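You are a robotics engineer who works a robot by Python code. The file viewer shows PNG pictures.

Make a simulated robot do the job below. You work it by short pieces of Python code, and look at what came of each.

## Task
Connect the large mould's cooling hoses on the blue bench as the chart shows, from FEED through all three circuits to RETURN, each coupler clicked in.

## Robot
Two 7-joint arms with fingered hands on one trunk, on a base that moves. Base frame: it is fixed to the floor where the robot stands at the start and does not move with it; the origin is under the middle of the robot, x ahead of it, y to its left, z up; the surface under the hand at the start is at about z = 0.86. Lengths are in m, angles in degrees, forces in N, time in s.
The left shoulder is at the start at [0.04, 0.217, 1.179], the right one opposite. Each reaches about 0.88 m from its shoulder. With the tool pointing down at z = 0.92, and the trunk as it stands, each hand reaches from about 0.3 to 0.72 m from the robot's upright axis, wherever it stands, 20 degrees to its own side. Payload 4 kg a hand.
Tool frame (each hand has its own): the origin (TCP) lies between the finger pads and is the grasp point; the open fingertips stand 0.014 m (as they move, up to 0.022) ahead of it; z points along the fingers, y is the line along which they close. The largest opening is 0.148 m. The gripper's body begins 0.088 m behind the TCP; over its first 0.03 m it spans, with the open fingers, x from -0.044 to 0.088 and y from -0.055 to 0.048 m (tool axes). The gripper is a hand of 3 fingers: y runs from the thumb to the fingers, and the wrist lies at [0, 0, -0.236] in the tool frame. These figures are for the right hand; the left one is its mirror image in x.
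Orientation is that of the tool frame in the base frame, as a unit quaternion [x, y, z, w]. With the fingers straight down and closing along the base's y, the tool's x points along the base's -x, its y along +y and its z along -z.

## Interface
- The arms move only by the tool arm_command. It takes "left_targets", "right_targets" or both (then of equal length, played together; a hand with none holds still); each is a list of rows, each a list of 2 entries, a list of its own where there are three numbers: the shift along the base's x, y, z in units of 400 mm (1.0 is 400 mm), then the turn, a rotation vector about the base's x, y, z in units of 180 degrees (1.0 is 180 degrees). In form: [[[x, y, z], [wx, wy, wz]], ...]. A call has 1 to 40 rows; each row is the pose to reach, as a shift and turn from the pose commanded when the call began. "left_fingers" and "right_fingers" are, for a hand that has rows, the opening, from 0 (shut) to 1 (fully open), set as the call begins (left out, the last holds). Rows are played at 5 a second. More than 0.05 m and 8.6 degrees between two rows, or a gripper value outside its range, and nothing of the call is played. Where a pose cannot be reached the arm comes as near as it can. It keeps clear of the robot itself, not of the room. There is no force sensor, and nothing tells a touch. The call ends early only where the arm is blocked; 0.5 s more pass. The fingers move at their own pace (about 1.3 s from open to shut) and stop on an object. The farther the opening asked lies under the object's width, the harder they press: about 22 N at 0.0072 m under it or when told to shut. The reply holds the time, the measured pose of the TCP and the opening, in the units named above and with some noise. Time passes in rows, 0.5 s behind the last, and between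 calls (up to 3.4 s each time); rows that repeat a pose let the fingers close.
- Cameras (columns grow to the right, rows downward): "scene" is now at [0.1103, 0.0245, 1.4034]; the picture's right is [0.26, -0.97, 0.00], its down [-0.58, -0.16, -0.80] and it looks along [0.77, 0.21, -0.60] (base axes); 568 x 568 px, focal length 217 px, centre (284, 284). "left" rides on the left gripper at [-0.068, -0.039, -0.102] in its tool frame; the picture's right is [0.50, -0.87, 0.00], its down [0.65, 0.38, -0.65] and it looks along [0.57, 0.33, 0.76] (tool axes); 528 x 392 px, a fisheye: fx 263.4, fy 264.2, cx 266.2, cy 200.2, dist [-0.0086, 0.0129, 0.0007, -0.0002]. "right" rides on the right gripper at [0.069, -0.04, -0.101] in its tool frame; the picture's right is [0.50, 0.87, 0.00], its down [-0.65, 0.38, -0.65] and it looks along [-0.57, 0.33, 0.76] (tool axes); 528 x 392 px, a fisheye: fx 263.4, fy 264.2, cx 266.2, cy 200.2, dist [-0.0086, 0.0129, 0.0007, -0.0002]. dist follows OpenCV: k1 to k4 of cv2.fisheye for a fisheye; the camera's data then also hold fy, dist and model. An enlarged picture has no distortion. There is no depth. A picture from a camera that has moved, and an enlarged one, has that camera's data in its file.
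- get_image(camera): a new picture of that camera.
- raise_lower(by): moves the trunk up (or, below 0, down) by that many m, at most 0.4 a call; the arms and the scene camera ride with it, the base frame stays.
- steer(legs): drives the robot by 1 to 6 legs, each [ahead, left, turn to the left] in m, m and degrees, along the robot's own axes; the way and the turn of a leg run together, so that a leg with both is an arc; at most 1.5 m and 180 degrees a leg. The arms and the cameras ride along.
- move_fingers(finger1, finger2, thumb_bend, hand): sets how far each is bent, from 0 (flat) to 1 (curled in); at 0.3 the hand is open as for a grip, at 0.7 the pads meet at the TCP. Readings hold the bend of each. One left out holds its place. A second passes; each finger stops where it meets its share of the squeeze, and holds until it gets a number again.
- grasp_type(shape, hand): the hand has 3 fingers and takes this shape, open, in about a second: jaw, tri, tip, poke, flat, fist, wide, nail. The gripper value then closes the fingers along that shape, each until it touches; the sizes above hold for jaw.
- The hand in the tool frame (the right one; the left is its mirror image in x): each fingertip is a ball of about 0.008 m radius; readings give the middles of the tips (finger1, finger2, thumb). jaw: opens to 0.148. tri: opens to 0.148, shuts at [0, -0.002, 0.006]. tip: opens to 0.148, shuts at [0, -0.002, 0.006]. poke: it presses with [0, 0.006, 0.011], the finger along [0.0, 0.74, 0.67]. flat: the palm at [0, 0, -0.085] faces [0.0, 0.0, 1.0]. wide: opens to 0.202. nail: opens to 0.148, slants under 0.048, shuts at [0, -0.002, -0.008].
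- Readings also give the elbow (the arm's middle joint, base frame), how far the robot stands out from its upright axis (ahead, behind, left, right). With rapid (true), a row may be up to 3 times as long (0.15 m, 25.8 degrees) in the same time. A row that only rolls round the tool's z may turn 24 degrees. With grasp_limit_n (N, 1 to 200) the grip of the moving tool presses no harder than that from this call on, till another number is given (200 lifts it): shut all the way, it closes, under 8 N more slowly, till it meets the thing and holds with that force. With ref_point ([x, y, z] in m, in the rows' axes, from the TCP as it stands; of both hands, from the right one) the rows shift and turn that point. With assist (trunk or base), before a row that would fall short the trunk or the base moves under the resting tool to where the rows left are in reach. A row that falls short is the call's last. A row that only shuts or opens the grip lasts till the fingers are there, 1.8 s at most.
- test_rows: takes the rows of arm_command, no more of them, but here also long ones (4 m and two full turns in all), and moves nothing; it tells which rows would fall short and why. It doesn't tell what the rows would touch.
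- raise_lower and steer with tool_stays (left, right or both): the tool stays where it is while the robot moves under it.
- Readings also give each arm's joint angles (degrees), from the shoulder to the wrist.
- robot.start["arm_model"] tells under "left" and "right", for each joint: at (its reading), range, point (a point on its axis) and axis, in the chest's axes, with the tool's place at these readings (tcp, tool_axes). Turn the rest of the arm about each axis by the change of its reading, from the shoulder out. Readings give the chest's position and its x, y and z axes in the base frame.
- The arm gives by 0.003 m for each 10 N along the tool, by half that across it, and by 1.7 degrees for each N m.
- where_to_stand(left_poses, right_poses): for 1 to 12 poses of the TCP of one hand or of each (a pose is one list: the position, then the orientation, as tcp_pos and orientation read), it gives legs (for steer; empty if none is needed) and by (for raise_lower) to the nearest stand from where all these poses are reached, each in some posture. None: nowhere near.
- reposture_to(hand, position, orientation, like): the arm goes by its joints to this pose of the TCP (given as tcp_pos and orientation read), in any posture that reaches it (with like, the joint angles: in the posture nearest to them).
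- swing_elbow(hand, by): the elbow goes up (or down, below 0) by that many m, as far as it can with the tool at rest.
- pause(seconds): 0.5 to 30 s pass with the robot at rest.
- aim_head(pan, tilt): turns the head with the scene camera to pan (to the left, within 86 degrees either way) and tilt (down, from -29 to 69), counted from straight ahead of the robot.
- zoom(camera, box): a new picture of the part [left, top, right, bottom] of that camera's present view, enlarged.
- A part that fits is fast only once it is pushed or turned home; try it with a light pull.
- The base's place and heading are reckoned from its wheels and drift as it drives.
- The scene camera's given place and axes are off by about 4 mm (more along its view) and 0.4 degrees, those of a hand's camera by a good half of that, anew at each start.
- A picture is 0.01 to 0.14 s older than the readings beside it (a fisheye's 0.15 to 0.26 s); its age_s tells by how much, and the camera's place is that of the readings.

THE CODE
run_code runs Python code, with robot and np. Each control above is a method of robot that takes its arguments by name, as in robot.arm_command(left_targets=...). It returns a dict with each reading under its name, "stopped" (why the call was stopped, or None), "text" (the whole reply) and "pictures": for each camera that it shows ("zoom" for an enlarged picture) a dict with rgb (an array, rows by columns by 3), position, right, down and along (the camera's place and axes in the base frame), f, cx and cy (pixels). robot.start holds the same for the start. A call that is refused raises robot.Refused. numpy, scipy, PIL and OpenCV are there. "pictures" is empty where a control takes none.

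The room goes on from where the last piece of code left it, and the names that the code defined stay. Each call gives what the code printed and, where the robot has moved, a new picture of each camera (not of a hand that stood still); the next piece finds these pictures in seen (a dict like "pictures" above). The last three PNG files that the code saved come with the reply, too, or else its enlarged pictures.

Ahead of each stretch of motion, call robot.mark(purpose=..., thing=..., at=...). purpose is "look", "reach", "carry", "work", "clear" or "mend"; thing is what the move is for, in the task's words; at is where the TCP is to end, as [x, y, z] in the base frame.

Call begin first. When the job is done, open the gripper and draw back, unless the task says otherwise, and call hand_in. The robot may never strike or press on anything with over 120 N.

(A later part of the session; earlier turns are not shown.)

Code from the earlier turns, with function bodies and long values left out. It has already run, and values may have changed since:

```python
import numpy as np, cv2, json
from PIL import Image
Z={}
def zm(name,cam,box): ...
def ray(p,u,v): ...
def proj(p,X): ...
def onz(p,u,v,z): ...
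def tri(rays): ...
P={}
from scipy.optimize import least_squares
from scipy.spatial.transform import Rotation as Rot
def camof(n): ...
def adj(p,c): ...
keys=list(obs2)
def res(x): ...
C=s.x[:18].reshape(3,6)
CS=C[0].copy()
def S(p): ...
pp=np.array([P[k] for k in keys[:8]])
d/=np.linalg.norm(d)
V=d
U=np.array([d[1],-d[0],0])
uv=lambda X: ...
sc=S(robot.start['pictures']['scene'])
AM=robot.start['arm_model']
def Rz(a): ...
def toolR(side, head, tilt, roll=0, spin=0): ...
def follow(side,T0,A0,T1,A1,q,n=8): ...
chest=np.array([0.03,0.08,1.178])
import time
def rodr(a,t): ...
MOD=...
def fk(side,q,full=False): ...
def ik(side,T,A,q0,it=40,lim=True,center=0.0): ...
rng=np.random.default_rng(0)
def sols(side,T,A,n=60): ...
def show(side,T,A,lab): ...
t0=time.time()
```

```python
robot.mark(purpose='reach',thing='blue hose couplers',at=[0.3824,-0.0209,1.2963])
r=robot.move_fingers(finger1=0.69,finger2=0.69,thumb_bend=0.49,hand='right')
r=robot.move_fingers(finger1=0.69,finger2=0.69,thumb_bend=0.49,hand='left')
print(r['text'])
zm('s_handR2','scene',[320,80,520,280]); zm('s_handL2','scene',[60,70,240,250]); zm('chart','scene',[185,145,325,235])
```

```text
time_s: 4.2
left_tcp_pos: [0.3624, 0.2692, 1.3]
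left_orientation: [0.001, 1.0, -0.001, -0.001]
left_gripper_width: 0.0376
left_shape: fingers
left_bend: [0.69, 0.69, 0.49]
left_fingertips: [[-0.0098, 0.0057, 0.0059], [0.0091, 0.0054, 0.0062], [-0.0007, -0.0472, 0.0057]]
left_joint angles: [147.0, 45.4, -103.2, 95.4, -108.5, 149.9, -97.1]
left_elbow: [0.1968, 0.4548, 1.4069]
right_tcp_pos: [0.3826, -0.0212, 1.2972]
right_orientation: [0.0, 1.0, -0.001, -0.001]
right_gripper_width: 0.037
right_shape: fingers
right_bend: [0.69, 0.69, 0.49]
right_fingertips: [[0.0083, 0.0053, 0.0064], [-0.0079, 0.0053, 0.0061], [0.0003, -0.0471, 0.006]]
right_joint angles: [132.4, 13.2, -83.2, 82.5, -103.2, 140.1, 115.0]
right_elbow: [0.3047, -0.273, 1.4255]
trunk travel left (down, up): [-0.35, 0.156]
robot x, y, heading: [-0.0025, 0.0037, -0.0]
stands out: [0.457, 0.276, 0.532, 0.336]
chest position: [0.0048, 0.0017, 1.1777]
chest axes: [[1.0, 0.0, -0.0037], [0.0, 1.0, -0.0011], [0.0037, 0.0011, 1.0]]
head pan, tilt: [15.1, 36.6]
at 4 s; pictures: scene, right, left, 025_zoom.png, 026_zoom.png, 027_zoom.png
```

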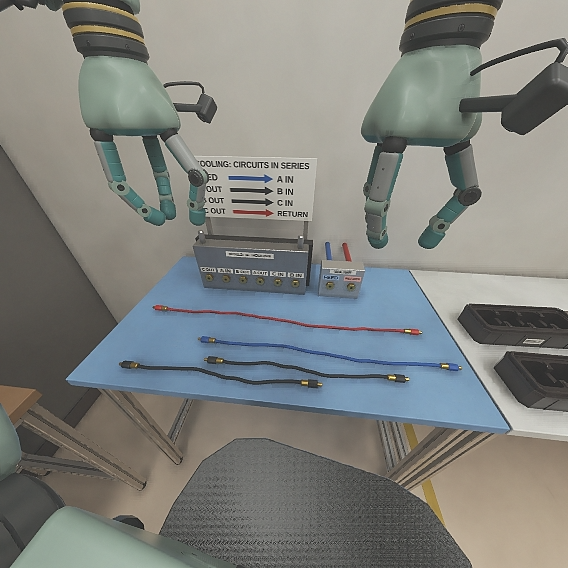

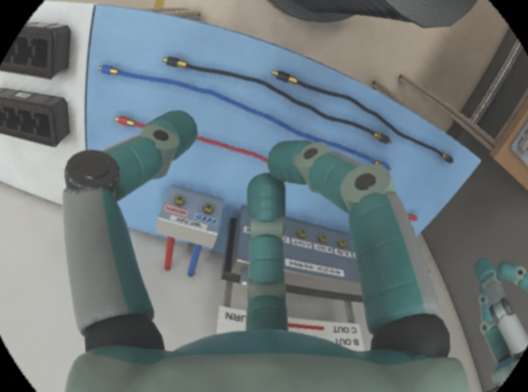

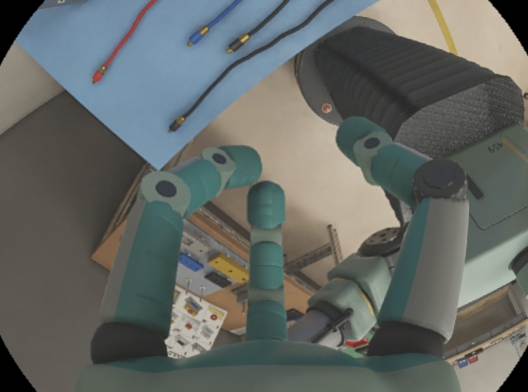

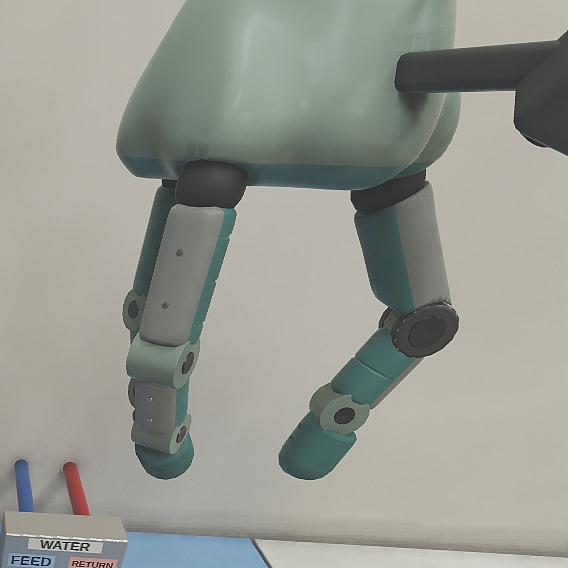

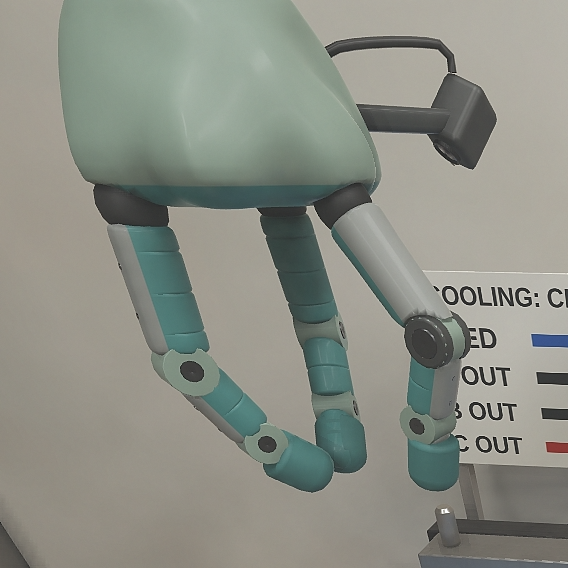

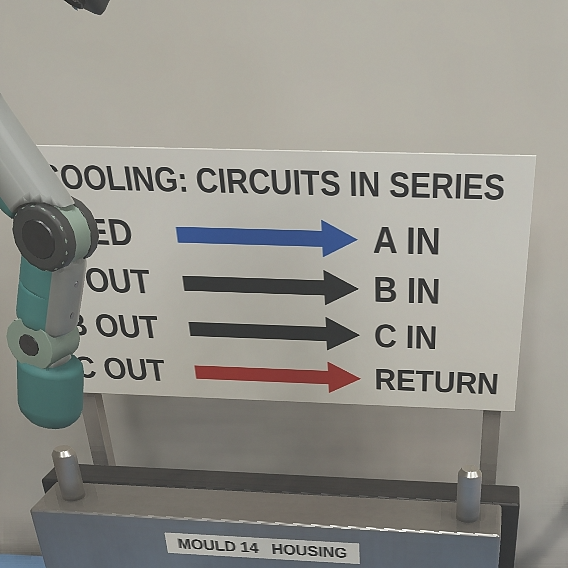

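```python
def pose(r,side):
    return np.array(r[side+'_tcp_pos']),Rot.from_quat(r[side+'_orientation']).as_matrix()
last=r
T,A=pose(r,'left')
def inplane(p,u,v,T,A,az,off):
    o,d=ray(p,u,v); o=A.T@(o-T); d=A.T@d
    e=np.array([np.cos(np.radians(az)),np.sin(np.radians(az)),0]); n=np.array([-e[1],e[0],0]); n*=np.sign(n@o)
    X=o+d*(off-n@o)/(n@d); return round(X@e,4),round(X[2],4)
p=S(Z['s_handL2'])
print('L f2', [inplane(p,*a[:2],T,A,30,a[2]) for a in [(132,203,0),(190,371,.009),(266,444,.008),(309,466,0)]])
T,A=pose(r,'right'); p=S(Z['s_handR2'])
print('R thumb',[inplane(p,*a[:2],T,A,-90,a[2]) for a in [(388,187,0),(425,330,.012),(344,415,.008),(306,453,0)]])
p=seen['right']; print('R f1 handcam',[inplane(p,*a[:2],T,A,30,a[2]) for a in [(365,181,.009),(310,155,.008),(286,160,0)]])
print('R th handcam',[inplane(p,*a[:2],T,A,-90,a[2]) for a in [(92,165,.012),(161,135,.008),(181,128,0)]])
for t in r['right_fingertips']: print(proj(p,T+A@t))
def onu(p,u,v,u0):
    o,d=ray(p,u,v); return o+d*(u0-o@U)/(d@U)
p=S(Z['chart']); print('mould top',uv(onu(p,32,509,0.770)),uv(onu(p,500,535,0.770)), 'pin',uv(onu(p,468,468,0.80)),'chart top',uv(onu(p,535,155,0.86)))
```

```text
L f2 [(np.float64(0.0375), np.float64(-0.0885)), (np.float64(0.0425), np.float64(-0.0379)), (np.float64(0.0269), np.float64(-0.0073)), (np.float64(0.0121), np.float64(0.0077))]
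R thumb [(np.float64(0.0421), np.float64(-0.0861)), (np.float64(0.0665), np.float64(-0.0463)), (np.float64(0.0557), np.float64(-0.0134)), (np.float64(0.0515), np.float64(0.0065))]
R f1 handcam [(np.float64(0.0441), np.float64(-0.0323)), (np.float64(0.0272), np.float64(-0.0006)), (np.float64(0.0121), np.float64(0.0179))]
R th handcam [(np.float64(0.0685), np.float64(-0.043)), (np.float64(0.0556), np.float64(-0.0062)), (np.float64(0.0509), np.float64(0.0197))]
[283.8027 174.8107]
[267.5566 196.6713]
[180.7279 143.1458]
mould top [0.77   0.399  1.0485] [ 0.77   -0.0055  1.0482] pin [0.8    0.0247 1.0928] chart top [ 0.86   -0.0105  1.3127]
at 4 s; pictures: none, as the robot has not moved
```

```python
pl=robot.start['pictures']['left']
print('orange foot',onz(pl,330,228,0.02),onz(pl,335,260,0.02),'base rim',onz(pl,296,70,0.2),onz(pl,322,120,0.2))
tgt=0.025*U+0.11*V
robot.mark(purpose='reach',thing='blue hose couplers',at=[0.39,0.15,1.30])
r=robot.steer(legs=[[0.016,0.108,9.3]]); print(r['text'])
r=robot.aim_head(pan=0,tilt=42); last=r
print(r['robot x, y, heading'],r['chest position'],tgt)
```

```text
orange foot [-1.0977  0.5362  0.02  ] [-1.5306  0.6421  0.02  ] base rim [0.1357 0.2451 0.2   ] [-0.1507  0.2463  0.2   ]
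time_s: 6.4
left_tcp_pos: [0.3216, 0.4296, 1.3018]
left_orientation: [-0.08, 0.997, -0.001, 0.0]
left_gripper_width: 0.0374
left_shape: fingers
left_bend: [0.69, 0.69, 0.49]
left_fingertips: [[-0.0082, 0.0046, 0.0059], [0.0081, 0.0054, 0.0064], [-0.0007, -0.0472, 0.0057]]
left_joint angles: [147.0, 45.4, -103.2, 95.3, -108.4, 149.9, -97.2]
left_elbow: [0.1282, 0.5881, 1.4064]
right_tcp_pos: [0.3874, 0.1453, 1.2984]
right_orientation: [-0.08, 0.997, 0.0, -0.001]
right_gripper_width: 0.037
right_shape: fingers
right_bend: [0.69, 0.69, 0.49]
right_fingertips: [[0.0083, 0.0053, 0.0064], [-0.0079, 0.0053, 0.0061], [0.0003, -0.0471, 0.006]]
right_joint angles: [132.4, 13.2, -83.1, 82.5, -103.2, 140.0, 115.0]
right_elbow: [0.3516, -0.1117, 1.4269]
trunk travel left (down, up): [-0.35, 0.156]
robot x, y, heading: [0.0093, 0.109, 9.6]
stands out: [0.457, 0.276, 0.529, 0.339]
chest position: [0.0115, 0.1075, 1.179]
chest axes: [[0.9871, 0.1601, -0.0037], [-0.1601, 0.9871, 0.0005], [0.0037, 0.0, 1.0]]
head pan, tilt: [15.0, 36.6]
[0.0094, 0.1091, 9.6] [0.0123, 0.1109, 1.179] [0.0068 0.1126 0.    ]
at 8 s; pictures: scene, right, left
```

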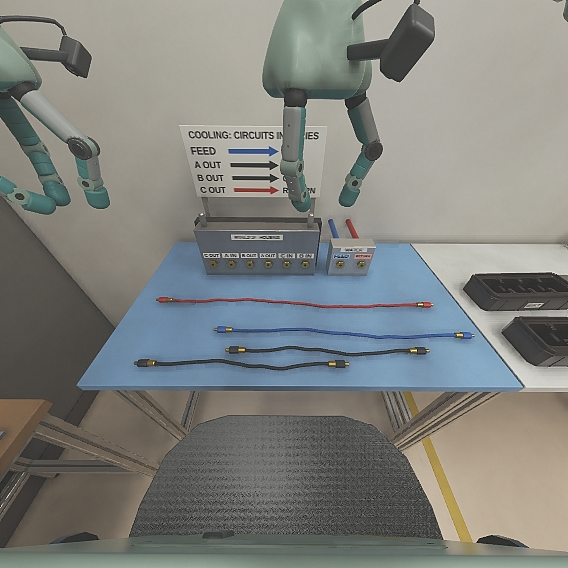

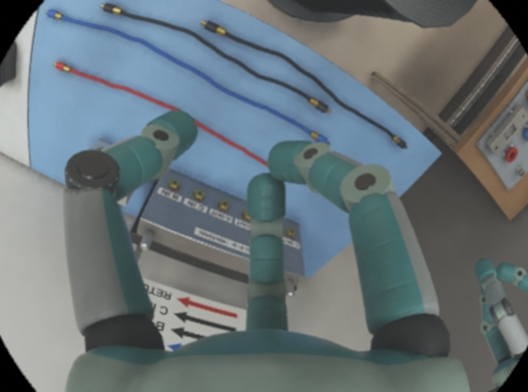

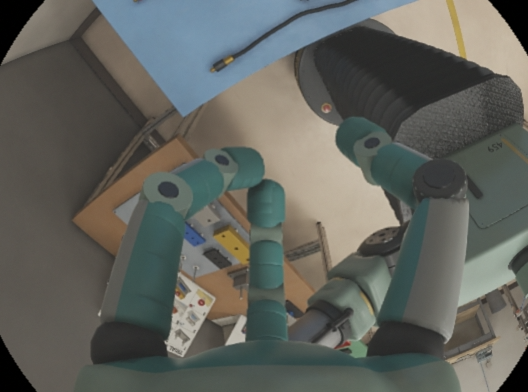

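```python
def Rc(p): 
    M=np.c_[p['right'],p['down'],p['along']]; u_,_,vt=np.linalg.svd(M); return u_@vt
CAL={}
for nm,i in(('scene',0),('right',1),('left',2)):
    R=Rc(robot.start['pictures'][nm]); CAL[nm]=np.r_[R.T@C[i,:3],R.T@C[i,3:]]
def cal(p,nm,c=None):
    c=CAL[nm] if c is None else c
    R=Rc(p); q=dict(p); q['position']=np.array(p['position'])+R@c[:3]; R2=R@cv2.Rodrigues(np.array(c[3:],float))[0]
    q['right'],q['down'],q['along']=R2.T; return q
def zm(name,cam,box):
    r=robot.zoom(camera=cam,box=[float(b) for b in box]); Z[name]=dict(r['pictures']['zoom'],cam=cam); return Z[name]
def ZC(n): return cal(Z[n],Z[n]['cam'])
def zat(name,cam,X,half,pic=None):
    p=pic or robot.get_image(camera=cam)['pictures'][cam]
    c=proj(cal(p,cam),X); h,w=p['rgb'].shape[:2]
    c=np.clip(c,[half,half],[w-half,h-half]).round()
    return zm(name,cam,[c[0]-half,c[1]-half,c[0]+half,c[1]+half])
sc=seen['scene']
zm('s2_m','scene',[203,215,318,290]); zm('s2_bR','scene',[408,290,484,366]); zm('s2_bL','scene',[205,310,265,370])
for k in ['COUT','BIN']: print(k,proj(ZC('s2_m'),P[k]))
for k in ['blueR','blk1R','redR']: print(k,proj(ZC('s2_bR'),P[k]))
for k in ['blueL','blk1L']: print(k,proj(ZC('s2_bL'),P[k]))
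```

```text
COUT [ 47.5704 344.7585]
BIN [504.1083 347.6002]
blueR [496.2558 341.6727]
blk1R [157.4349 454.985 ]
redR [190.111  112.6405]
blueL [ 86.9315 184.1853]
blk1L [195.7524 379.1099]
at 8 s; pictures: 032_zoom.png, 033_zoom.png, 034_zoom.png
```

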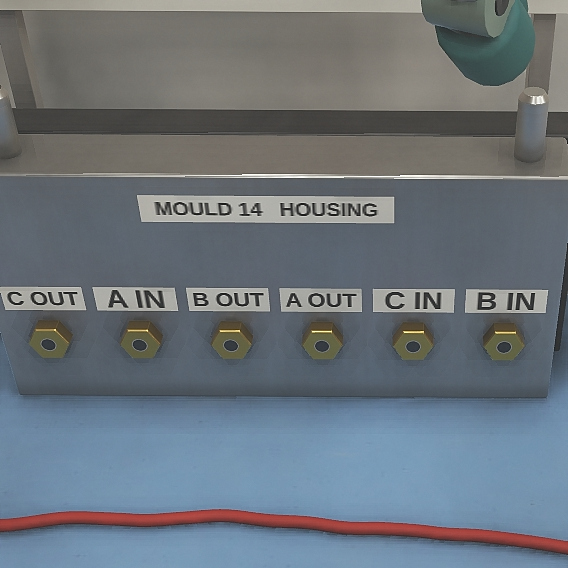

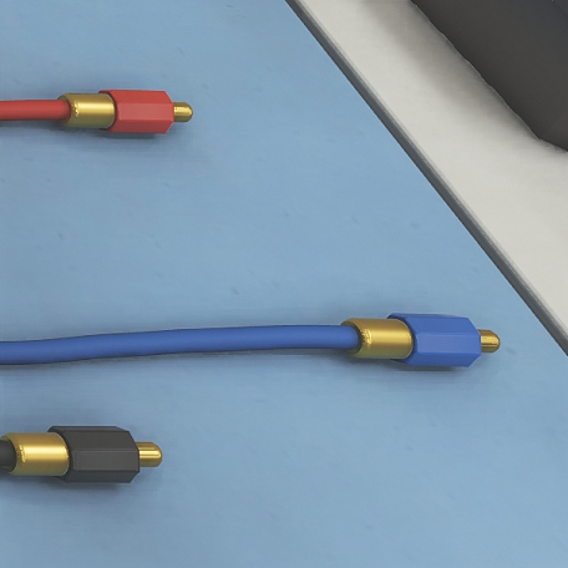

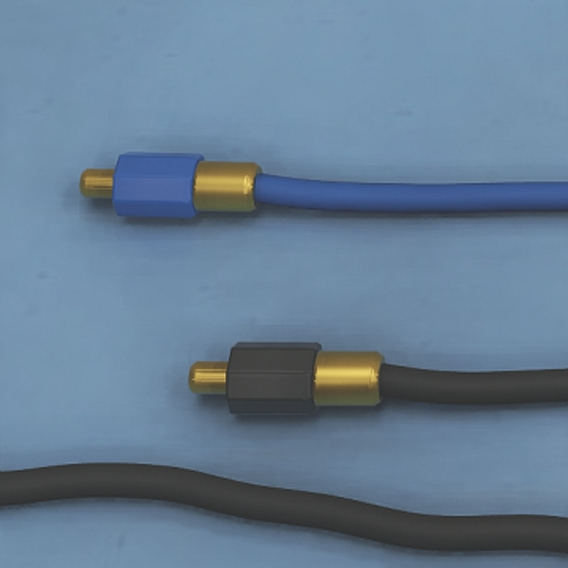

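```python
HEAD=np.degrees(np.arctan2(U[1],U[0]))
def W(u,v,z): return u*U+v*V+np.array([0,0,z])
def chestT(r): return np.array(r['chest position']),Rot.from_matrix(np.array(r['chest axes']).T).as_matrix()
def ikw(side,T,A,q0,r=None):
    c,Rch=chestT(r or last); return ik(side,Rch.T@(T-c),Rch.T@A,q0)
def fkw(side,q,r=None):
    c,Rch=chestT(r or last); t,a,pts,_=fk(side,q,True); return c+Rch@t,Rch@a,c+pts@Rch.T
TILT=25
GP=np.array([0,-0.0125,0.006])   # grip point in tool frame (on the coupler axis, between the tips)
def grasp_pose(side,key,g=0.022,h=0.0035,clear=0.002,tilt=TILT):
    tip=P[key]; d=tip-P[key+'f']; d[2]=0; d/=np.linalg.norm(d); hd=np.degrees(np.arctan2(d[1],d[0]))
    A=toolR(side,hd,tilt); G=tip-d*(0.0105+g); G[2]=0.868+h
    return G-A@(GP+[0,-clear,0]),A
for side,key,port in[('right','blueR','FEED'),('left','blueL','AIN')]:
    T,A=grasp_pose(side,key); Th=T+[0,0,0.12]
    q,e=ikw(side,Th,A,[90,50,-100,100,110,-115,110]); print(side,uv(T),q.round(),e,uv(fkw(side,q)[2][3]))
    q0=np.array(last[side+'_joint angles'])
    for s_ in np.linspace(0,1,9):
        t,a,pts=fkw(side,q0+(q-q0)*s_); print('   ',uv(t).round(2),uv(a[:,2]).round(2))
```

```text
right [ 0.5127 -0.4024  0.8769] [  99.   62.  -97.   93.  119. -130.   76.] 3.0187187601903984e-07 [ 0.2605 -0.4195  1.2066]
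    [0.4  0.08 1.3 ] [ 0. -0. -1.]
    [0.42 0.13 1.3 ] [-0.1   0.41 -0.91]
    [0.44 0.18 1.35] [-0.14  0.82 -0.55]
    [0.52 0.17 1.43] [ 0.06  1.   -0.04]
    [0.65 0.08 1.46] [0.52 0.82 0.26]
    [ 0.75 -0.07  1.38] [0.92 0.39 0.11]
    [ 0.76 -0.22  1.22] [ 0.93 -0.05 -0.36]
    [ 0.65 -0.33  1.07] [ 0.53 -0.32 -0.79]
    [ 0.51 -0.4   1.  ] [-0.01 -0.42 -0.91]
left [0.5275 0.2757 0.8769] [ 103.   21. -104.   95.  140. -130.  117.] 1.0135057607663343e-06 [0.4097 0.4273 1.2527]
    [0.38 0.37 1.3 ] [ 0. -0. -1.]
    [0.42 0.28 1.28] [-0.01 -0.31 -0.95]
    [0.43 0.15 1.31] [-0.07 -0.72 -0.69]
    [0.48 0.07 1.37] [ 0.02 -0.97 -0.25]
    [0.58 0.06 1.4 ] [ 0.37 -0.93  0.04]
    [0.69 0.1  1.33] [ 0.75 -0.65 -0.1 ]
    [0.71 0.16 1.17] [ 0.79 -0.28 -0.55]
    [0.63 0.22 1.05] [ 0.43  0.1  -0.9 ]
    [0.53 0.28 1.  ] [ 0.01  0.42 -0.91]
at 8 s; pictures: none, as the robot has not moved
```

```python
def quat(A): return [float(x) for x in Rot.from_matrix(A).as_quat()]
def fl(x): return [float(a) for a in x]
T,A=grasp_pose('right','blueR'); Th=T-A[:,2]*0.03+[0,0,0.11]
q,e=ikw('right',Th,A,[90,50,-100,100,110,-115,110]); print(q.round(),e)
robot.mark(purpose='reach',thing='blue hose, FEED coupler',at=fl(T))
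try:
    r=robot.reposture_to(hand='right',position=fl(Th),orientation=quat(A),like=fl(q)); print(r['text']); last=r
except robot.Refused as ex: print('refused',ex)
```

```text
[ 102.   61.  -99.   94.  123. -133.   79.] 2.0321374592553285e-07
time_s: 15.2
left_tcp_pos: [0.3223, 0.4296, 1.3012]
left_orientation: [-0.08, 0.997, -0.001, 0.0]
left_gripper_width: 0.0374
left_shape: fingers
left_bend: [0.69, 0.69, 0.49]
left_fingertips: [[-0.0082, 0.0046, 0.0059], [0.0081, 0.0054, 0.0064], [-0.0007, -0.0472, 0.0057]]
left_joint angles: [147.1, 45.3, -103.3, 95.2, -108.5, 150.0, -97.4]
left_elbow: [0.1252, 0.5867, 1.4107]
right_tcp_pos: [0.5701, -0.302, 1.0142]
right_orientation: [0.639, 0.739, -0.141, 0.164]
right_gripper_width: 0.037
right_shape: fingers
right_bend: [0.69, 0.69, 0.49]
right_fingertips: [[0.0083, 0.0053, 0.0064], [-0.0079, 0.0053, 0.0061], [0.0003, -0.0471, 0.006]]
right_joint angles: [104.9, 61.0, -102.2, 94.9, 123.4, -130.8, 79.0]
right_elbow: [0.3269, -0.3687, 1.2231]
trunk travel left (down, up): [-0.35, 0.156]
robot x, y, heading: [0.0094, 0.1091, 9.6]
stands out: [0.544, 0.276, 0.529, 0.593]
chest position: [0.0115, 0.1083, 1.1779]
chest axes: [[0.987, 0.1604, -0.0038], [-0.1604, 0.9871, 0.0005], [0.0038, 0.0001, 1.0]]
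head pan, tilt: [-0.1, 42.0]
at 15 s; pictures: scene, right
```

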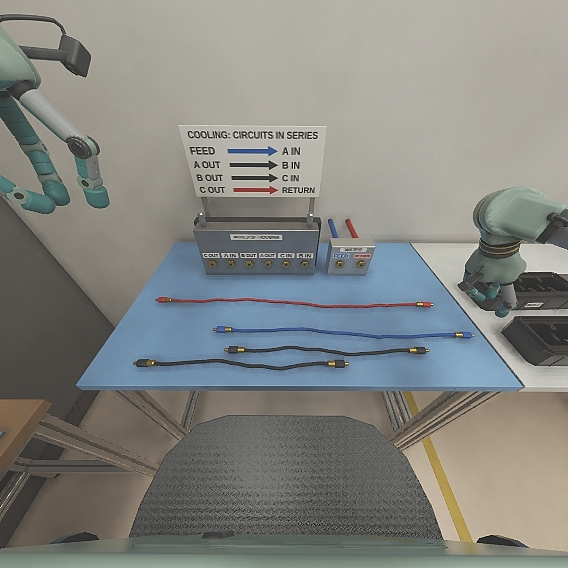

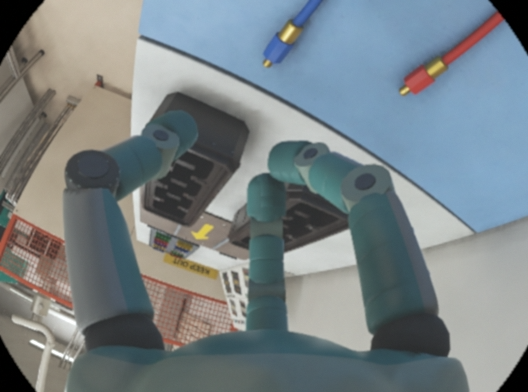

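```python
T,A=grasp_pose('left','blueL'); Th=T-A[:,2]*0.03+[0,0,0.11]
q,e=ikw('left',Th,A,[100,25,-104,95,130,-125,110]); print(q.round(),e)
robot.mark(purpose='reach',thing='blue hose, A IN coupler',at=fl(T))
try:
    r=robot.reposture_to(hand='left',position=fl(Th),orientation=quat(A),like=fl(q)); print(r['text']); last=r
except robot.Refused as ex: print('refused',ex)
zat('r3_b','right',P['blueRf']*.5+P['blueR']*.5,45); zat('l3_b','left',P['blueLf']*.5+P['blueL']*.5,45); zat('r3_r','right',P['redRf']*.5+P['redR']*.5,45)
```

```text
[ 107.   19. -107.   94.  142. -127.  114.] 1.4881842165551668e-07
time_s: 23.6
left_tcp_pos: [0.4767, 0.3451, 1.0139]
left_orientation: [0.645, 0.734, 0.142, -0.16]
left_gripper_width: 0.0374
left_shape: fingers
left_bend: [0.69, 0.69, 0.49]
left_fingertips: [[-0.0082, 0.0046, 0.0059], [0.0081, 0.0054, 0.0064], [-0.0007, -0.0472, 0.0057]]
left_joint angles: [110.8, 18.6, -111.1, 95.2, 141.5, -121.2, 110.9]
left_elbow: [0.3273, 0.4735, 1.2931]
right_tcp_pos: [0.5703, -0.3023, 1.014]
right_orientation: [0.638, 0.739, -0.141, 0.164]
right_gripper_width: 0.037
right_shape: fingers
right_bend: [0.69, 0.69, 0.49]
right_fingertips: [[0.0083, 0.0053, 0.0064], [-0.0079, 0.0053, 0.0061], [0.0003, -0.0471, 0.006]]
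right_joint angles: [103.6, 61.2, -99.8, 95.2, 124.1, -132.7, 80.2]
right_elbow: [0.323, -0.3701, 1.2186]
trunk travel left (down, up): [-0.35, 0.156]
robot x, y, heading: [0.0094, 0.1091, 9.6]
stands out: [0.557, 0.276, 0.375, 0.594]
chest position: [0.0132, 0.107, 1.1775]
chest axes: [[0.987, 0.1604, -0.0046], [-0.1604, 0.9871, 0.0014], [0.0048, -0.0006, 1.0]]
head pan, tilt: [-0.1, 42.0]
at 24 s; pictures: scene, left, 039_zoom.png, 041_zoom.png, 043_zoom.png
```

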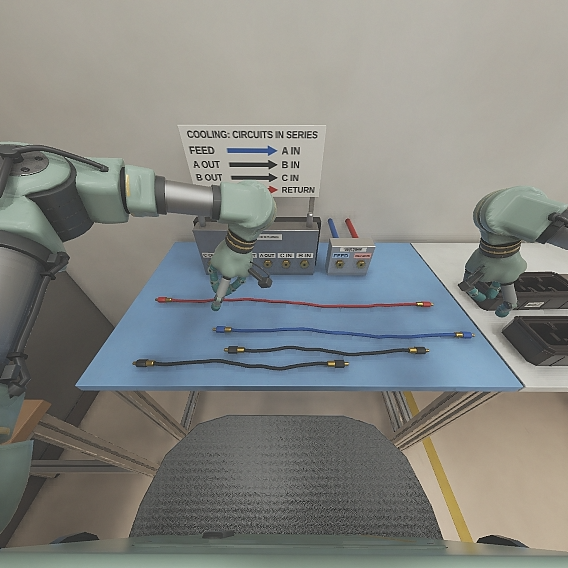

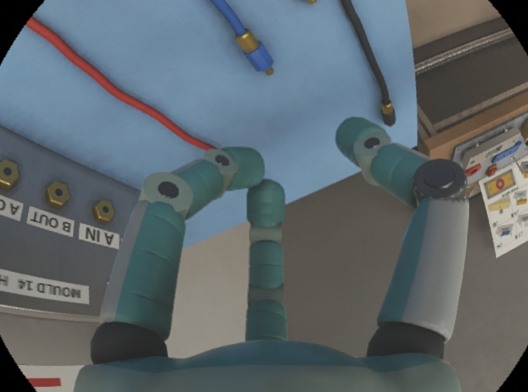

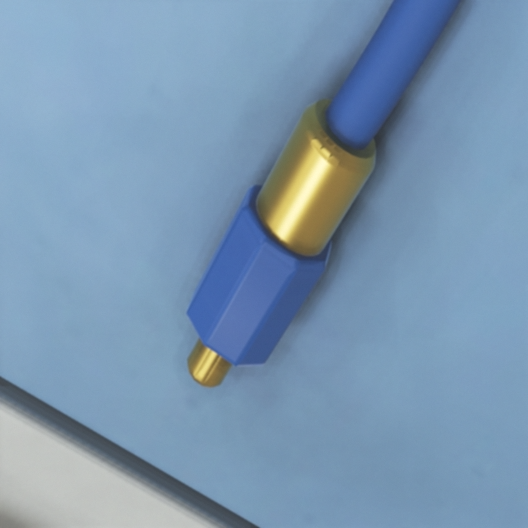

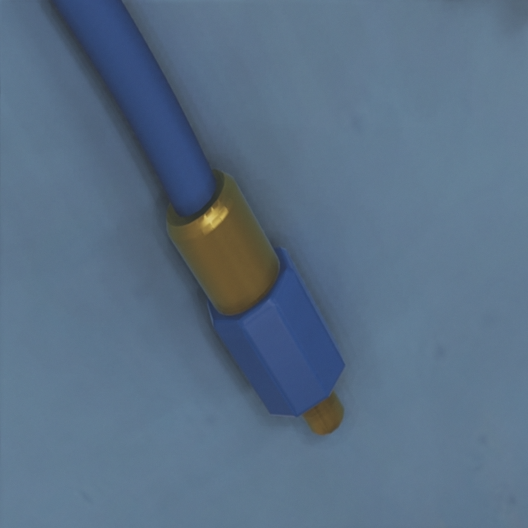

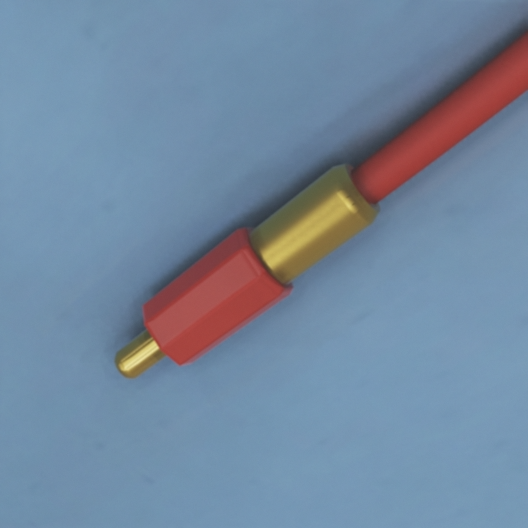

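```python
DIM=dict(Ln=0.012,rn=0.004,Ls=0.026,w=0.0095,Lf=0.020,rf=0.0075)
def cframe(d,roll=0):
    d=d/np.linalg.norm(d); e1=np.cross([0,0,1.],d); e1/=np.linalg.norm(e1); e2=np.cross(d,e1)
    c,s=np.cos(np.radians(roll)),np.sin(np.radians(roll)); return d,c*e1+s*e2,-s*e1+c*e2
def ring(c,e1,e2,r,n=24,ph=0): return [c+r*(np.cos(a)*e1+np.sin(a)*e2) for a in np.arange(n)*2*np.pi/n+ph]
def draw(img,p,pts,col,closed=True,k=1):
    xy=np.array([proj(p,X) for X in pts])*k
    cv2.polylines(img,[np.round((xy-0.5)*16).astype(np.int32)],closed,col,1,cv2.LINE_AA,4)
def overlay(p,F,d,roll=0,img=None,col=(255,255,0),k=1):
    D=DIM; d,e1,e2=cframe(d,roll)
    if img is None: img=np.ascontiguousarray(cv2.resize(p['rgb'],None,fx=k,fy=k,interpolation=cv2.INTER_CUBIC))
    R=D['w']/np.cos(np.pi/8); a=ring(F,e1,e2,R,8,np.pi/8); b=ring(F-d*D['Ls'],e1,e2,R,8,np.pi/8)
    draw(img,p,a,col,k=k); draw(img,p,b,col,k=k)
    for x,y in zip(a,b):
        mid=(x+y)/2; nrm=mid-(F-d*D['Ls']/2)
        if nrm@(p['position']-mid)>-0.4*np.linalg.norm(nrm)*np.linalg.norm(p['position']-mid): draw(img,p,[x,y],col,False,k)
    draw(img,p,ring(F-d*(D['Ls']+D['Lf']-0.002),e1,e2,D['rf']),(255,0,255),k=k); draw(img,p,ring(F-d*(D['Ls']),e1,e2,D['rf']),(255,0,255),k=k)
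    draw(img,p,ring(F+d*(D['Ln']-0.002),e1,e2,D['rn']),(0,255,0),k=k); draw(img,p,[F+d*D['Ln'],F-d*(D['Ls']+D['Lf'])],(0,255,0),False,k)
    return img
def cpl(key):
    d=P[key]-P[key+'f']; d[2]=0; d/=np.linalg.norm(d); return P[key]-d*0.0105,d
ims=[overlay(ZC(n),*cpl(k)) for n,k in[('r3_b','blueR'),('l3_b','blueL'),('r3_r','redR')]]
ims.append(cv2.resize(overlay(ZC('s2_bL'),*cpl('blueL')),(528,528)))
Image.fromarray(np.vstack([np.hstack(ims[:2]),np.hstack(ims[2:])])).save('o.png')
```

```text
at 24 s; pictures: o.png
```

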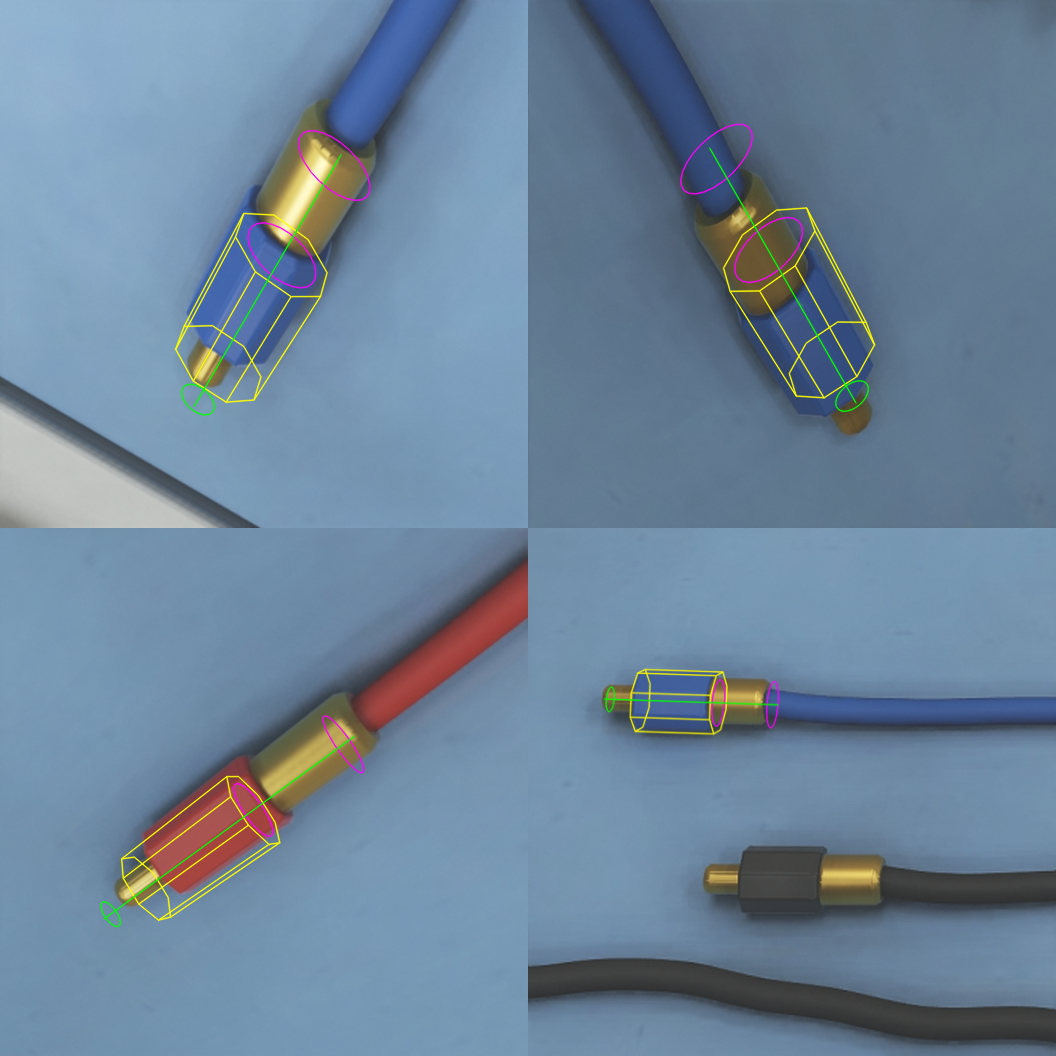

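```python
zm('l3_p','left',[0,125,125,250]); print([ (k,proj(ZC('l3_p'),P[k])) for k in['COUT','AIN','BOUT','AOUT']])
zat('l3_k','left',P['blk2L'],35); print(proj(ZC('l3_k'),P['blk2L']))
zm('l3_f','left',[205,100,405,240])
for n in ['l3_p','l3_b','l3_k','r3_b','r3_r']: print(n,Z[n]['position'],Z[n]['along'])
T,A=pose(last,'left'); print(A.T@(Z['l3_p']['position']-T)); print([proj(ZC('l3_f'),T+A@t) for t in last['left_fingertips']])
T,A=pose(last,'right'); print(A.T@(Z['r3_b']['position']-T))
```

```text
[('COUT', array([576.3096, 347.7958])), ('AIN', array([471.646 , 320.0608])), ('BOUT', array([316.0953, 278.7397])), ('AOUT', array([ 65.6207, 212.0519]))]
[232.3019 291.8371]
l3_p [0.4514 0.2362 1.0775] [ 0.2167  0.8669 -0.4489]
l3_b [0.4514 0.2362 1.0775] [ 0.2167  0.8669 -0.4489]
l3_k [0.4514 0.2362 1.0775] [ 0.2167  0.8669 -0.4489]
r3_b [ 0.5141 -0.2023  1.0765] [ 0.446  -0.7764 -0.4452]
r3_r [ 0.5141 -0.2023  1.0765] [ 0.446  -0.7764 -0.4452]
[-0.0686 -0.0389 -0.1016]
[array([114.9959, 274.6434]), array([150.1567, 326.1656]), array([364.2022, 190.4624])]
[ 0.0707 -0.0409 -0.1019]
at 24 s; pictures: 045_zoom.png, 047_zoom.png, 048_zoom.png
```

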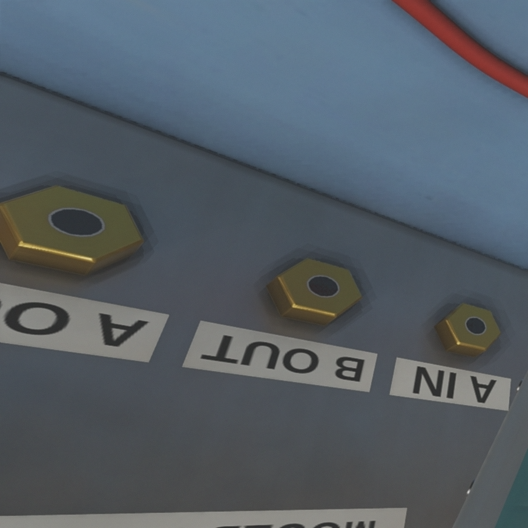

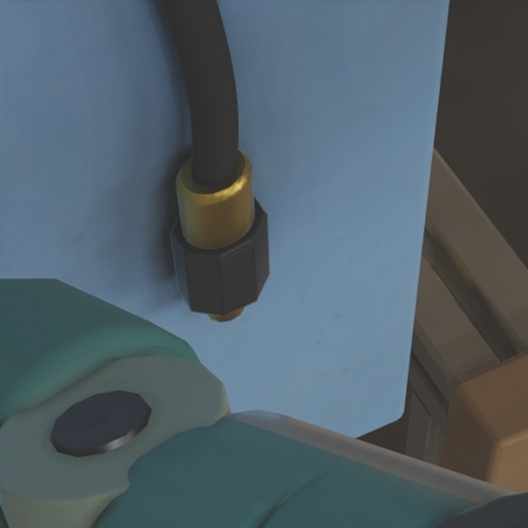

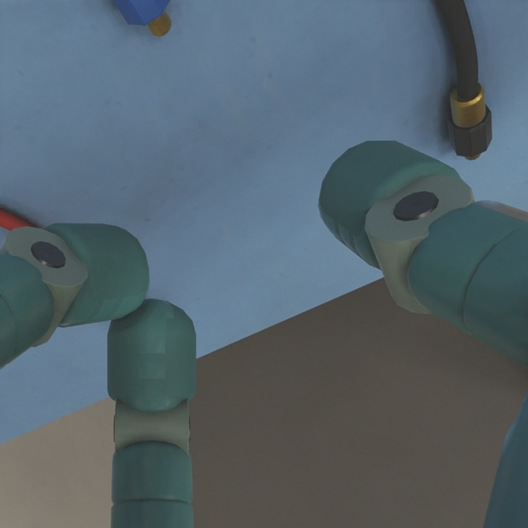

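```python
from scipy.ndimage import map_coordinates, gaussian_filter
def projN(p,X):
    d=X-np.array(p['position']); z=d@p['along']
    return np.c_[p['cx']+p['f']*(d@p['right'])/z,p['cy']+p['f']*(d@p['down'])/z]
def rg_(s,r,n=24,ph=0):
    a=np.arange(n)*2*np.pi/n+ph; return np.c_[np.full(n,s),r*np.cos(a),r*np.sin(a)]
def parts(D):
    R=D['w']/np.cos(np.pi/8); e=D['Ls']+D['Lf']
    return [np.r_[rg_(0,D['rn']),rg_(D['Ln']-.002,D['rn']),rg_(D['Ln']-.0006,D['rn']-.0008),rg_(D['Ln'],D['rn']-.002)],
            np.r_[rg_(0,R,8,np.pi/8),rg_(-D['Ls'],R,8,np.pi/8)],
            np.r_[rg_(-D['Ls'],D['rf']),rg_(-e+.002,D['rf']),rg_(-e,D['rf']-.0015)],
            np.r_[rg_(-e,.0052),rg_(-e-.02,.0062)]]
def place(L,F,d,roll): return F+L@np.array(cframe(d,roll))
def teal(p):
    rgb=p['rgb'].astype(float); r,g,b=rgb[...,0],rgb[...,1],rgb[...,2]
    m=((g>r*1.18)&(g>b*0.93)).astype(np.uint8)
    m=cv2.morphologyEx(m,cv2.MORPH_OPEN,np.ones((5,5),np.uint8))
    return cv2.dilate(m,np.ones((9,9),np.uint8))
def matches(p,F,d,roll,D,R,mask=None,step=5,use=(0,1,2)):
    if 'lab' not in p or p['lab'] is None: p['lab']=gaussian_filter(cv2.cvtColor(p['rgb'],cv2.COLOR_RGB2LAB).astype(float),(1,1,0))*[1,2,2]
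    lab=p['lab']; H,Wd=lab.shape[:2]
    XY=[projN(p,place(L,F,d,roll)) for L in parts(D)]
    hi=[cv2.convexHull(x.astype(np.float32),returnPoints=False).ravel() for x in XY]; out=[]
    for k in use:
        h=hi[k]; c=XY[k].mean(0); acc=0
        for a,b in zip(h,np.roll(h,-1)):
            e=XY[k][b]-XY[k][a]; L=np.linalg.norm(e)
            if L<1e-6: continue
            n=np.array([e[1],-e[0]])/L; n*=np.sign(n@(XY[k][a]-c))
            ts=np.arange(acc,L,step); acc=(ts[-1]+step-L) if len(ts) else acc-L
            for t in ts/L:
                x=XY[k][a]+t*e
                if not(3<x[0]<Wd-3 and 3<x[1]<H-3): continue
                if any(cv2.pointPolygonTest(XY[j][hi[j]].astype(np.float32),(float(x[0]),float(x[1])),True)>-2 for j in range(4) if j!=k): continue
                s=np.arange(-R,R+.1,.5); pts=x+s[:,None]*n-0.5
                pr=np.stack([map_coordinates(lab[...,i],[pts[:,1],pts[:,0]],order=1,mode='nearest') for i in range(3)],1)
                g=np.linalg.norm(np.gradient(pr,axis=0),axis=1); gw=g*np.exp(-(s/R)**2*0.7); i=int(np.argmax(gw))
                if i in(0,len(s)-1) or g[i]<0.8: continue
                m=x+s[i]*n
                if mask is not None and (mask[int(np.clip(m[1],0,H-1)),int(np.clip(m[0],0,Wd-1))] or mask[int(x[1]),int(x[0])]): continue
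                out.append((k,a,b,t,n[0],n[1],m[0],m[1]))
    return np.array(out)
def eres(p,M,F,d,roll,D):
    XY=[projN(p,place(L,F,d,roll)) for L in parts(D)[:3]]; off=np.cumsum([0]+[len(x) for x in XY]); XY=np.vstack(XY)
    k=M[:,0].astype(int); a=XY[off[k]+M[:,1].astype(int)]; b=XY[off[k]+M[:,2].astype(int)]
    x=a+M[:,3:4]*(b-a); return ((x-M[:,6:8])*M[:,4:6]).sum(1)
def dvec(h,pit=0): return np.array([np.cos(np.radians(h))*np.cos(np.radians(pit)),np.sin(np.radians(h))*np.cos(np.radians(pit)),np.sin(np.radians(pit))])
def outline(p,F,d,roll=0,M=None,D=None):
    img=np.ascontiguousarray(p['rgb'].copy())
    for L,col in zip(parts(D or DIM)[:3],[(0,255,0),(255,255,0),(255,0,255)]):
        x=projN(p,place(L,F,d,roll)); h=cv2.convexHull(x.astype(np.float32))[:,0]
        cv2.polylines(img,[np.round((h-.5)*16).astype(np.int32)],True,col,1,cv2.LINE_AA,4)
    if M is not None:
        for m in M: cv2.circle(img,(int(m[6]),int(m[7])),1,(255,0,0),-1)
    return img
def fit_flat(p,F,d,roll=0,Rs=(25,14,8,5,4),D=None,mask=None,dims=False):
    D=dict(D or DIM); x=np.r_[F[:2]*1000,np.degrees(np.arctan2(d[1],d[0])),roll]; z=F[2]; ks=list(D) if dims else []
    x=np.r_[x,[D[k]*1000 for k in ks]]; x0=x.copy()
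    def un(x): return np.r_[x[:2]/1000,z],dvec(x[2]),x[3],dict(D,**{k:v/1000 for k,v in zip(ks,x[4:])})
    for R in Rs:
        M=matches(p,*un(x),R,mask)
        wd=np.full(len(ks),(30 if R>8 else 0.5))
        x=least_squares(lambda y:np.r_[eres(p,M,*un(y)),(y[3]-roll)*.2,(y[4:]-x0[4:])*wd],x,loss='cauchy',f_scale=max(1,R/5)).x
    return un(x),M,np.median(np.abs(eres(p,M,*un(x))))
def sheet(ims,name='o.png',n=2,s=528):
    ims=[cv2.resize(i,(s,s),interpolation=cv2.INTER_AREA) if i.shape[:2]!=(s,s) else i for i in ims]
    while len(ims)%n: ims.append(np.zeros_like(ims[0]))
    Image.fromarray(np.vstack([np.hstack(ims[i:i+n]) for i in range(0,len(ims),n)])).save(name)
ims=[];FT={}
for n,k,sh in[('r3_b','blueR',.006),('l3_b','blueL',.008),('r3_r','redR',.006),('s2_bL','blk1L',0)]:
    F,d=cpl(k); p=ZC(n); (F2,d2,ro,D),M,e=fit_flat(p,F+V*sh,d,dims=True,mask=teal(p)); print(n,uv(F2-F),uv(d2),round(ro,1),{a:round(b*1000,1) for a,b in D.items()},e); ims.append(outline(p,F2,d2,ro,M,D))
sheet(ims)
```

```text
r3_b [-0.0017  0.0079  0.    ] [-0.0239 -0.9997  0.    ] -1.4 {'Ln': np.float64(12.5), 'rn': np.float64(4.2), 'Ls': np.float64(22.1), 'w': np.float64(9.0), 'Lf': np.float64(19.9), 'rf': np.float64(7.4)} 0.08812589616583341
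l3_b [0.0021 0.0038 0.    ] [0.0221 0.9998 0.    ] -6.0 {'Ln': np.float64(13.1), 'rn': np.float64(4.2), 'Ls': np.float64(22.7), 'w': np.float64(9.5), 'Lf': np.float64(19.7), 'rf': np.float64(7.4)} 0.10527145994759479
r3_r [-0.0022  0.0072  0.    ] [-0.0052 -1.      0.    ] 0.2 {'Ln': np.float64(12.4), 'rn': np.float64(1.2), 'Ls': np.float64(23.2), 'w': np.float64(9.0), 'Lf': np.float64(23.2), 'rf': np.float64(7.3)} 0.08857907264513953
s2_bL [-0.0012 -0.0007  0.    ] [-0.0436  0.9991  0.    ] 2.5 {'Ln': np.float64(12.7), 'rn': np.float64(2.8), 'Ls': np.float64(25.1), 'w': np.float64(10.3), 'Lf': np.float64(23.4), 'rf': np.float64(7.3)} 0.5240979030608293
at 24 s; pictures: o.png
```

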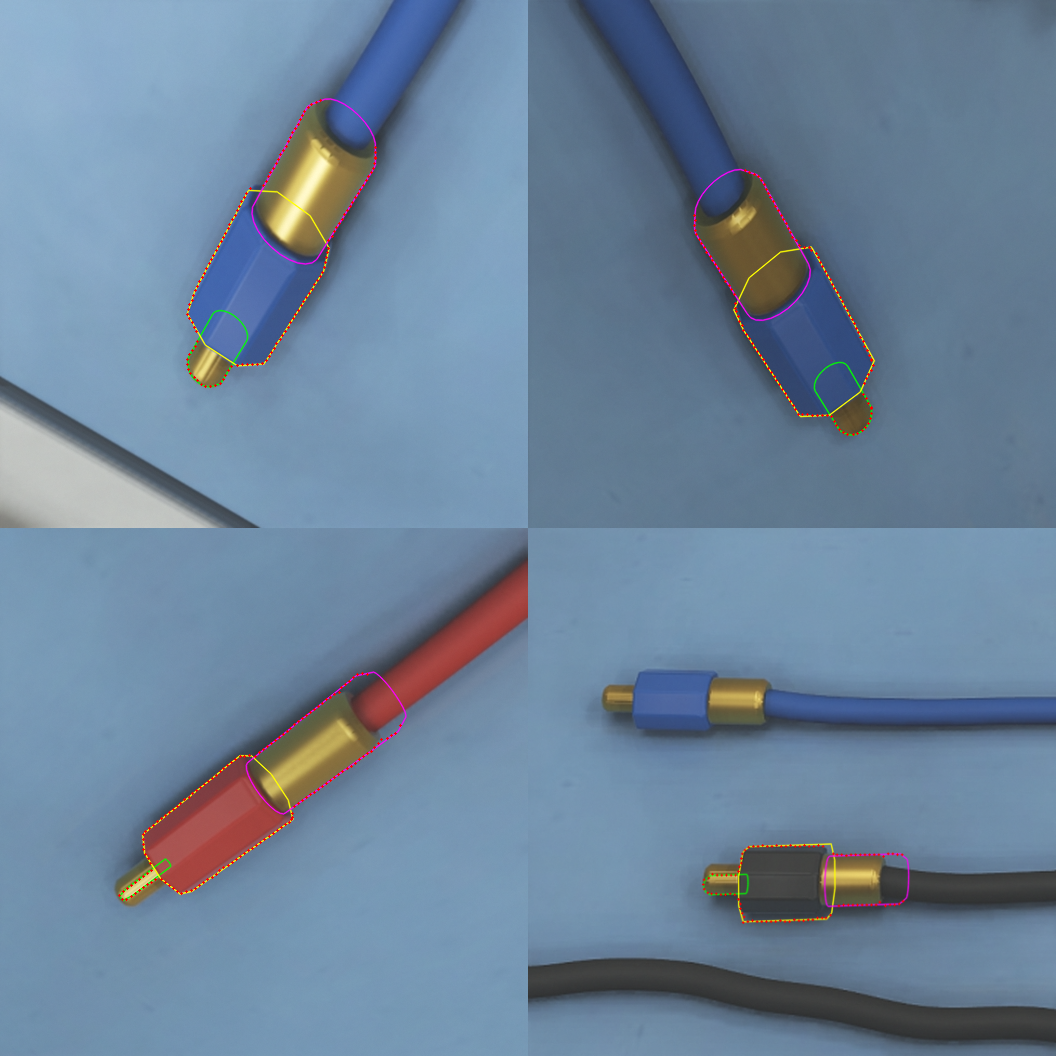

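```python
DIM=dict(Ln=0.0127,rn=0.0042,Ls=0.023,w=0.0092,Lf=0.019,rf=0.0074)
for n in Z:
    if 'cam' not in Z[n]: Z[n]['cam']=['scene','right','left'][camof(n)] if n!='chart' else 'scene'
OB=[]  # (picture, point name, u, v, sigma px)
ims=[]
lst=[('s_c5','blueR',0),('s_c5','redR',0),('s_c4','blk1R',0),('s_c3','blk2R',0),('s_c2','blk1L',0),('s_c2','blueL',0),('s_c1','blk2L',0),('s_c6','redL',0),
 ('r_h1','blueR',0),('r_h1','blk1R',0),('r_h2','blk2R',0),('r_h2','blk1L',0),('r_h2','blueL',0),('l_h','blueL',0),('l_h','blk1L',0),('l_h','blk2L',0),('l_h','redL',0),
 ('s2_bR','blueR',0),('s2_bR','redR',0),('s2_bR','blk1R',0),('s2_bL','blueL',0),('s2_bL','blk1L',0),('r3_b','blueR',.008),('r3_r','redR',.007),('l3_b','blueL',.004),('l3_k','blk2L',.006)]
for n,k,sh in lst:
    F,d=cpl(k); p=ZC(n); ppm=p['f']/((F-p['position'])@p['along'])/1000
    F=F+V*sh-(0 if sh else d*0.0005)+(U*(.002 if n[0]=='l' else -.002) if sh else 0)
    Rs=[max(2.,ppm*a) for a in (2.0,1.2,.8,.6)]
    (F2,d2,ro,D),M,e=fit_flat(p,F,d,Rs=Rs,mask=teal(p) if n[0]!='s' else None)
    sg=max(0.7,ppm*0.25)
    for suf,X in(('_t',F2+d2*0.0127),('_r',F2-d2*0.042)): OB.append((n,k+suf,*proj(p,X),sg))
    im=outline(p,F2,d2,ro); c=proj(p,F2-d2*.015); h=int(ppm*40); ims.append(cv2.getRectSubPix(im,(2*h,2*h),(float(c[0]),float(c[1]))))
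    print(n,k,uv(F2),round(e,2))
sheet(ims,n=6,s=200)
```

```text
s_c5 blueR [ 0.4973 -0.4238  0.8678] 0.02
s_c5 redR [ 0.6144 -0.3661  0.868 ] 0.04
s_c4 blk1R [ 0.4481 -0.2707  0.8681] 0.28
s_c3 blk2R [ 0.4093 -0.0472  0.8682] 0.37
s_c2 blk1L [0.448  0.2531 0.868 ] 0.26
s_c2 blueL [0.5142 0.2999 0.8679] 0.06
s_c1 blk2L [0.4093 0.4766 0.8683] 0.35
s_c6 redL [0.6314 0.5176 0.8679] 0.15
r_h1 blueR [ 0.4979 -0.4243  0.8678] 0.03
r_h1 blk1R [ 0.4485 -0.2711  0.8681] 0.04
r_h2 blk2R [ 0.4098 -0.0477  0.8682] 0.04
r_h2 blk1L [0.448  0.2525 0.868 ] 0.02
r_h2 blueL [0.5141 0.2994 0.8679] 0.0
l_h blueL [0.514  0.301  0.8679] 0.02
l_h blk1L [0.4479 0.2539 0.868 ] 0.1
l_h blk2L [0.409  0.4777 0.8683] 0.0
l_h redL [0.6314 0.5189 0.8679] 0.1
s2_bR blueR [ 0.4981 -0.4237  0.8678] 0.05
s2_bR redR [ 0.6152 -0.366   0.868 ] 0.02
s2_bR blk1R [ 0.4486 -0.2704  0.8681] 0.12
s2_bL blueL [0.5145 0.3003 0.8679] 0.02
s2_bL blk1L [0.4483 0.2534 0.868 ] 0.2
r3_b blueR [ 0.4962 -0.4187  0.8678] 0.28
r3_r redR [ 0.6127 -0.3612  0.868 ] 0.24
l3_b blueL [0.5159 0.3046 0.8679] 0.21
l3_k blk2L [0.4104 0.483  0.8683] 0.41
at 24 s; pictures: o.png
```

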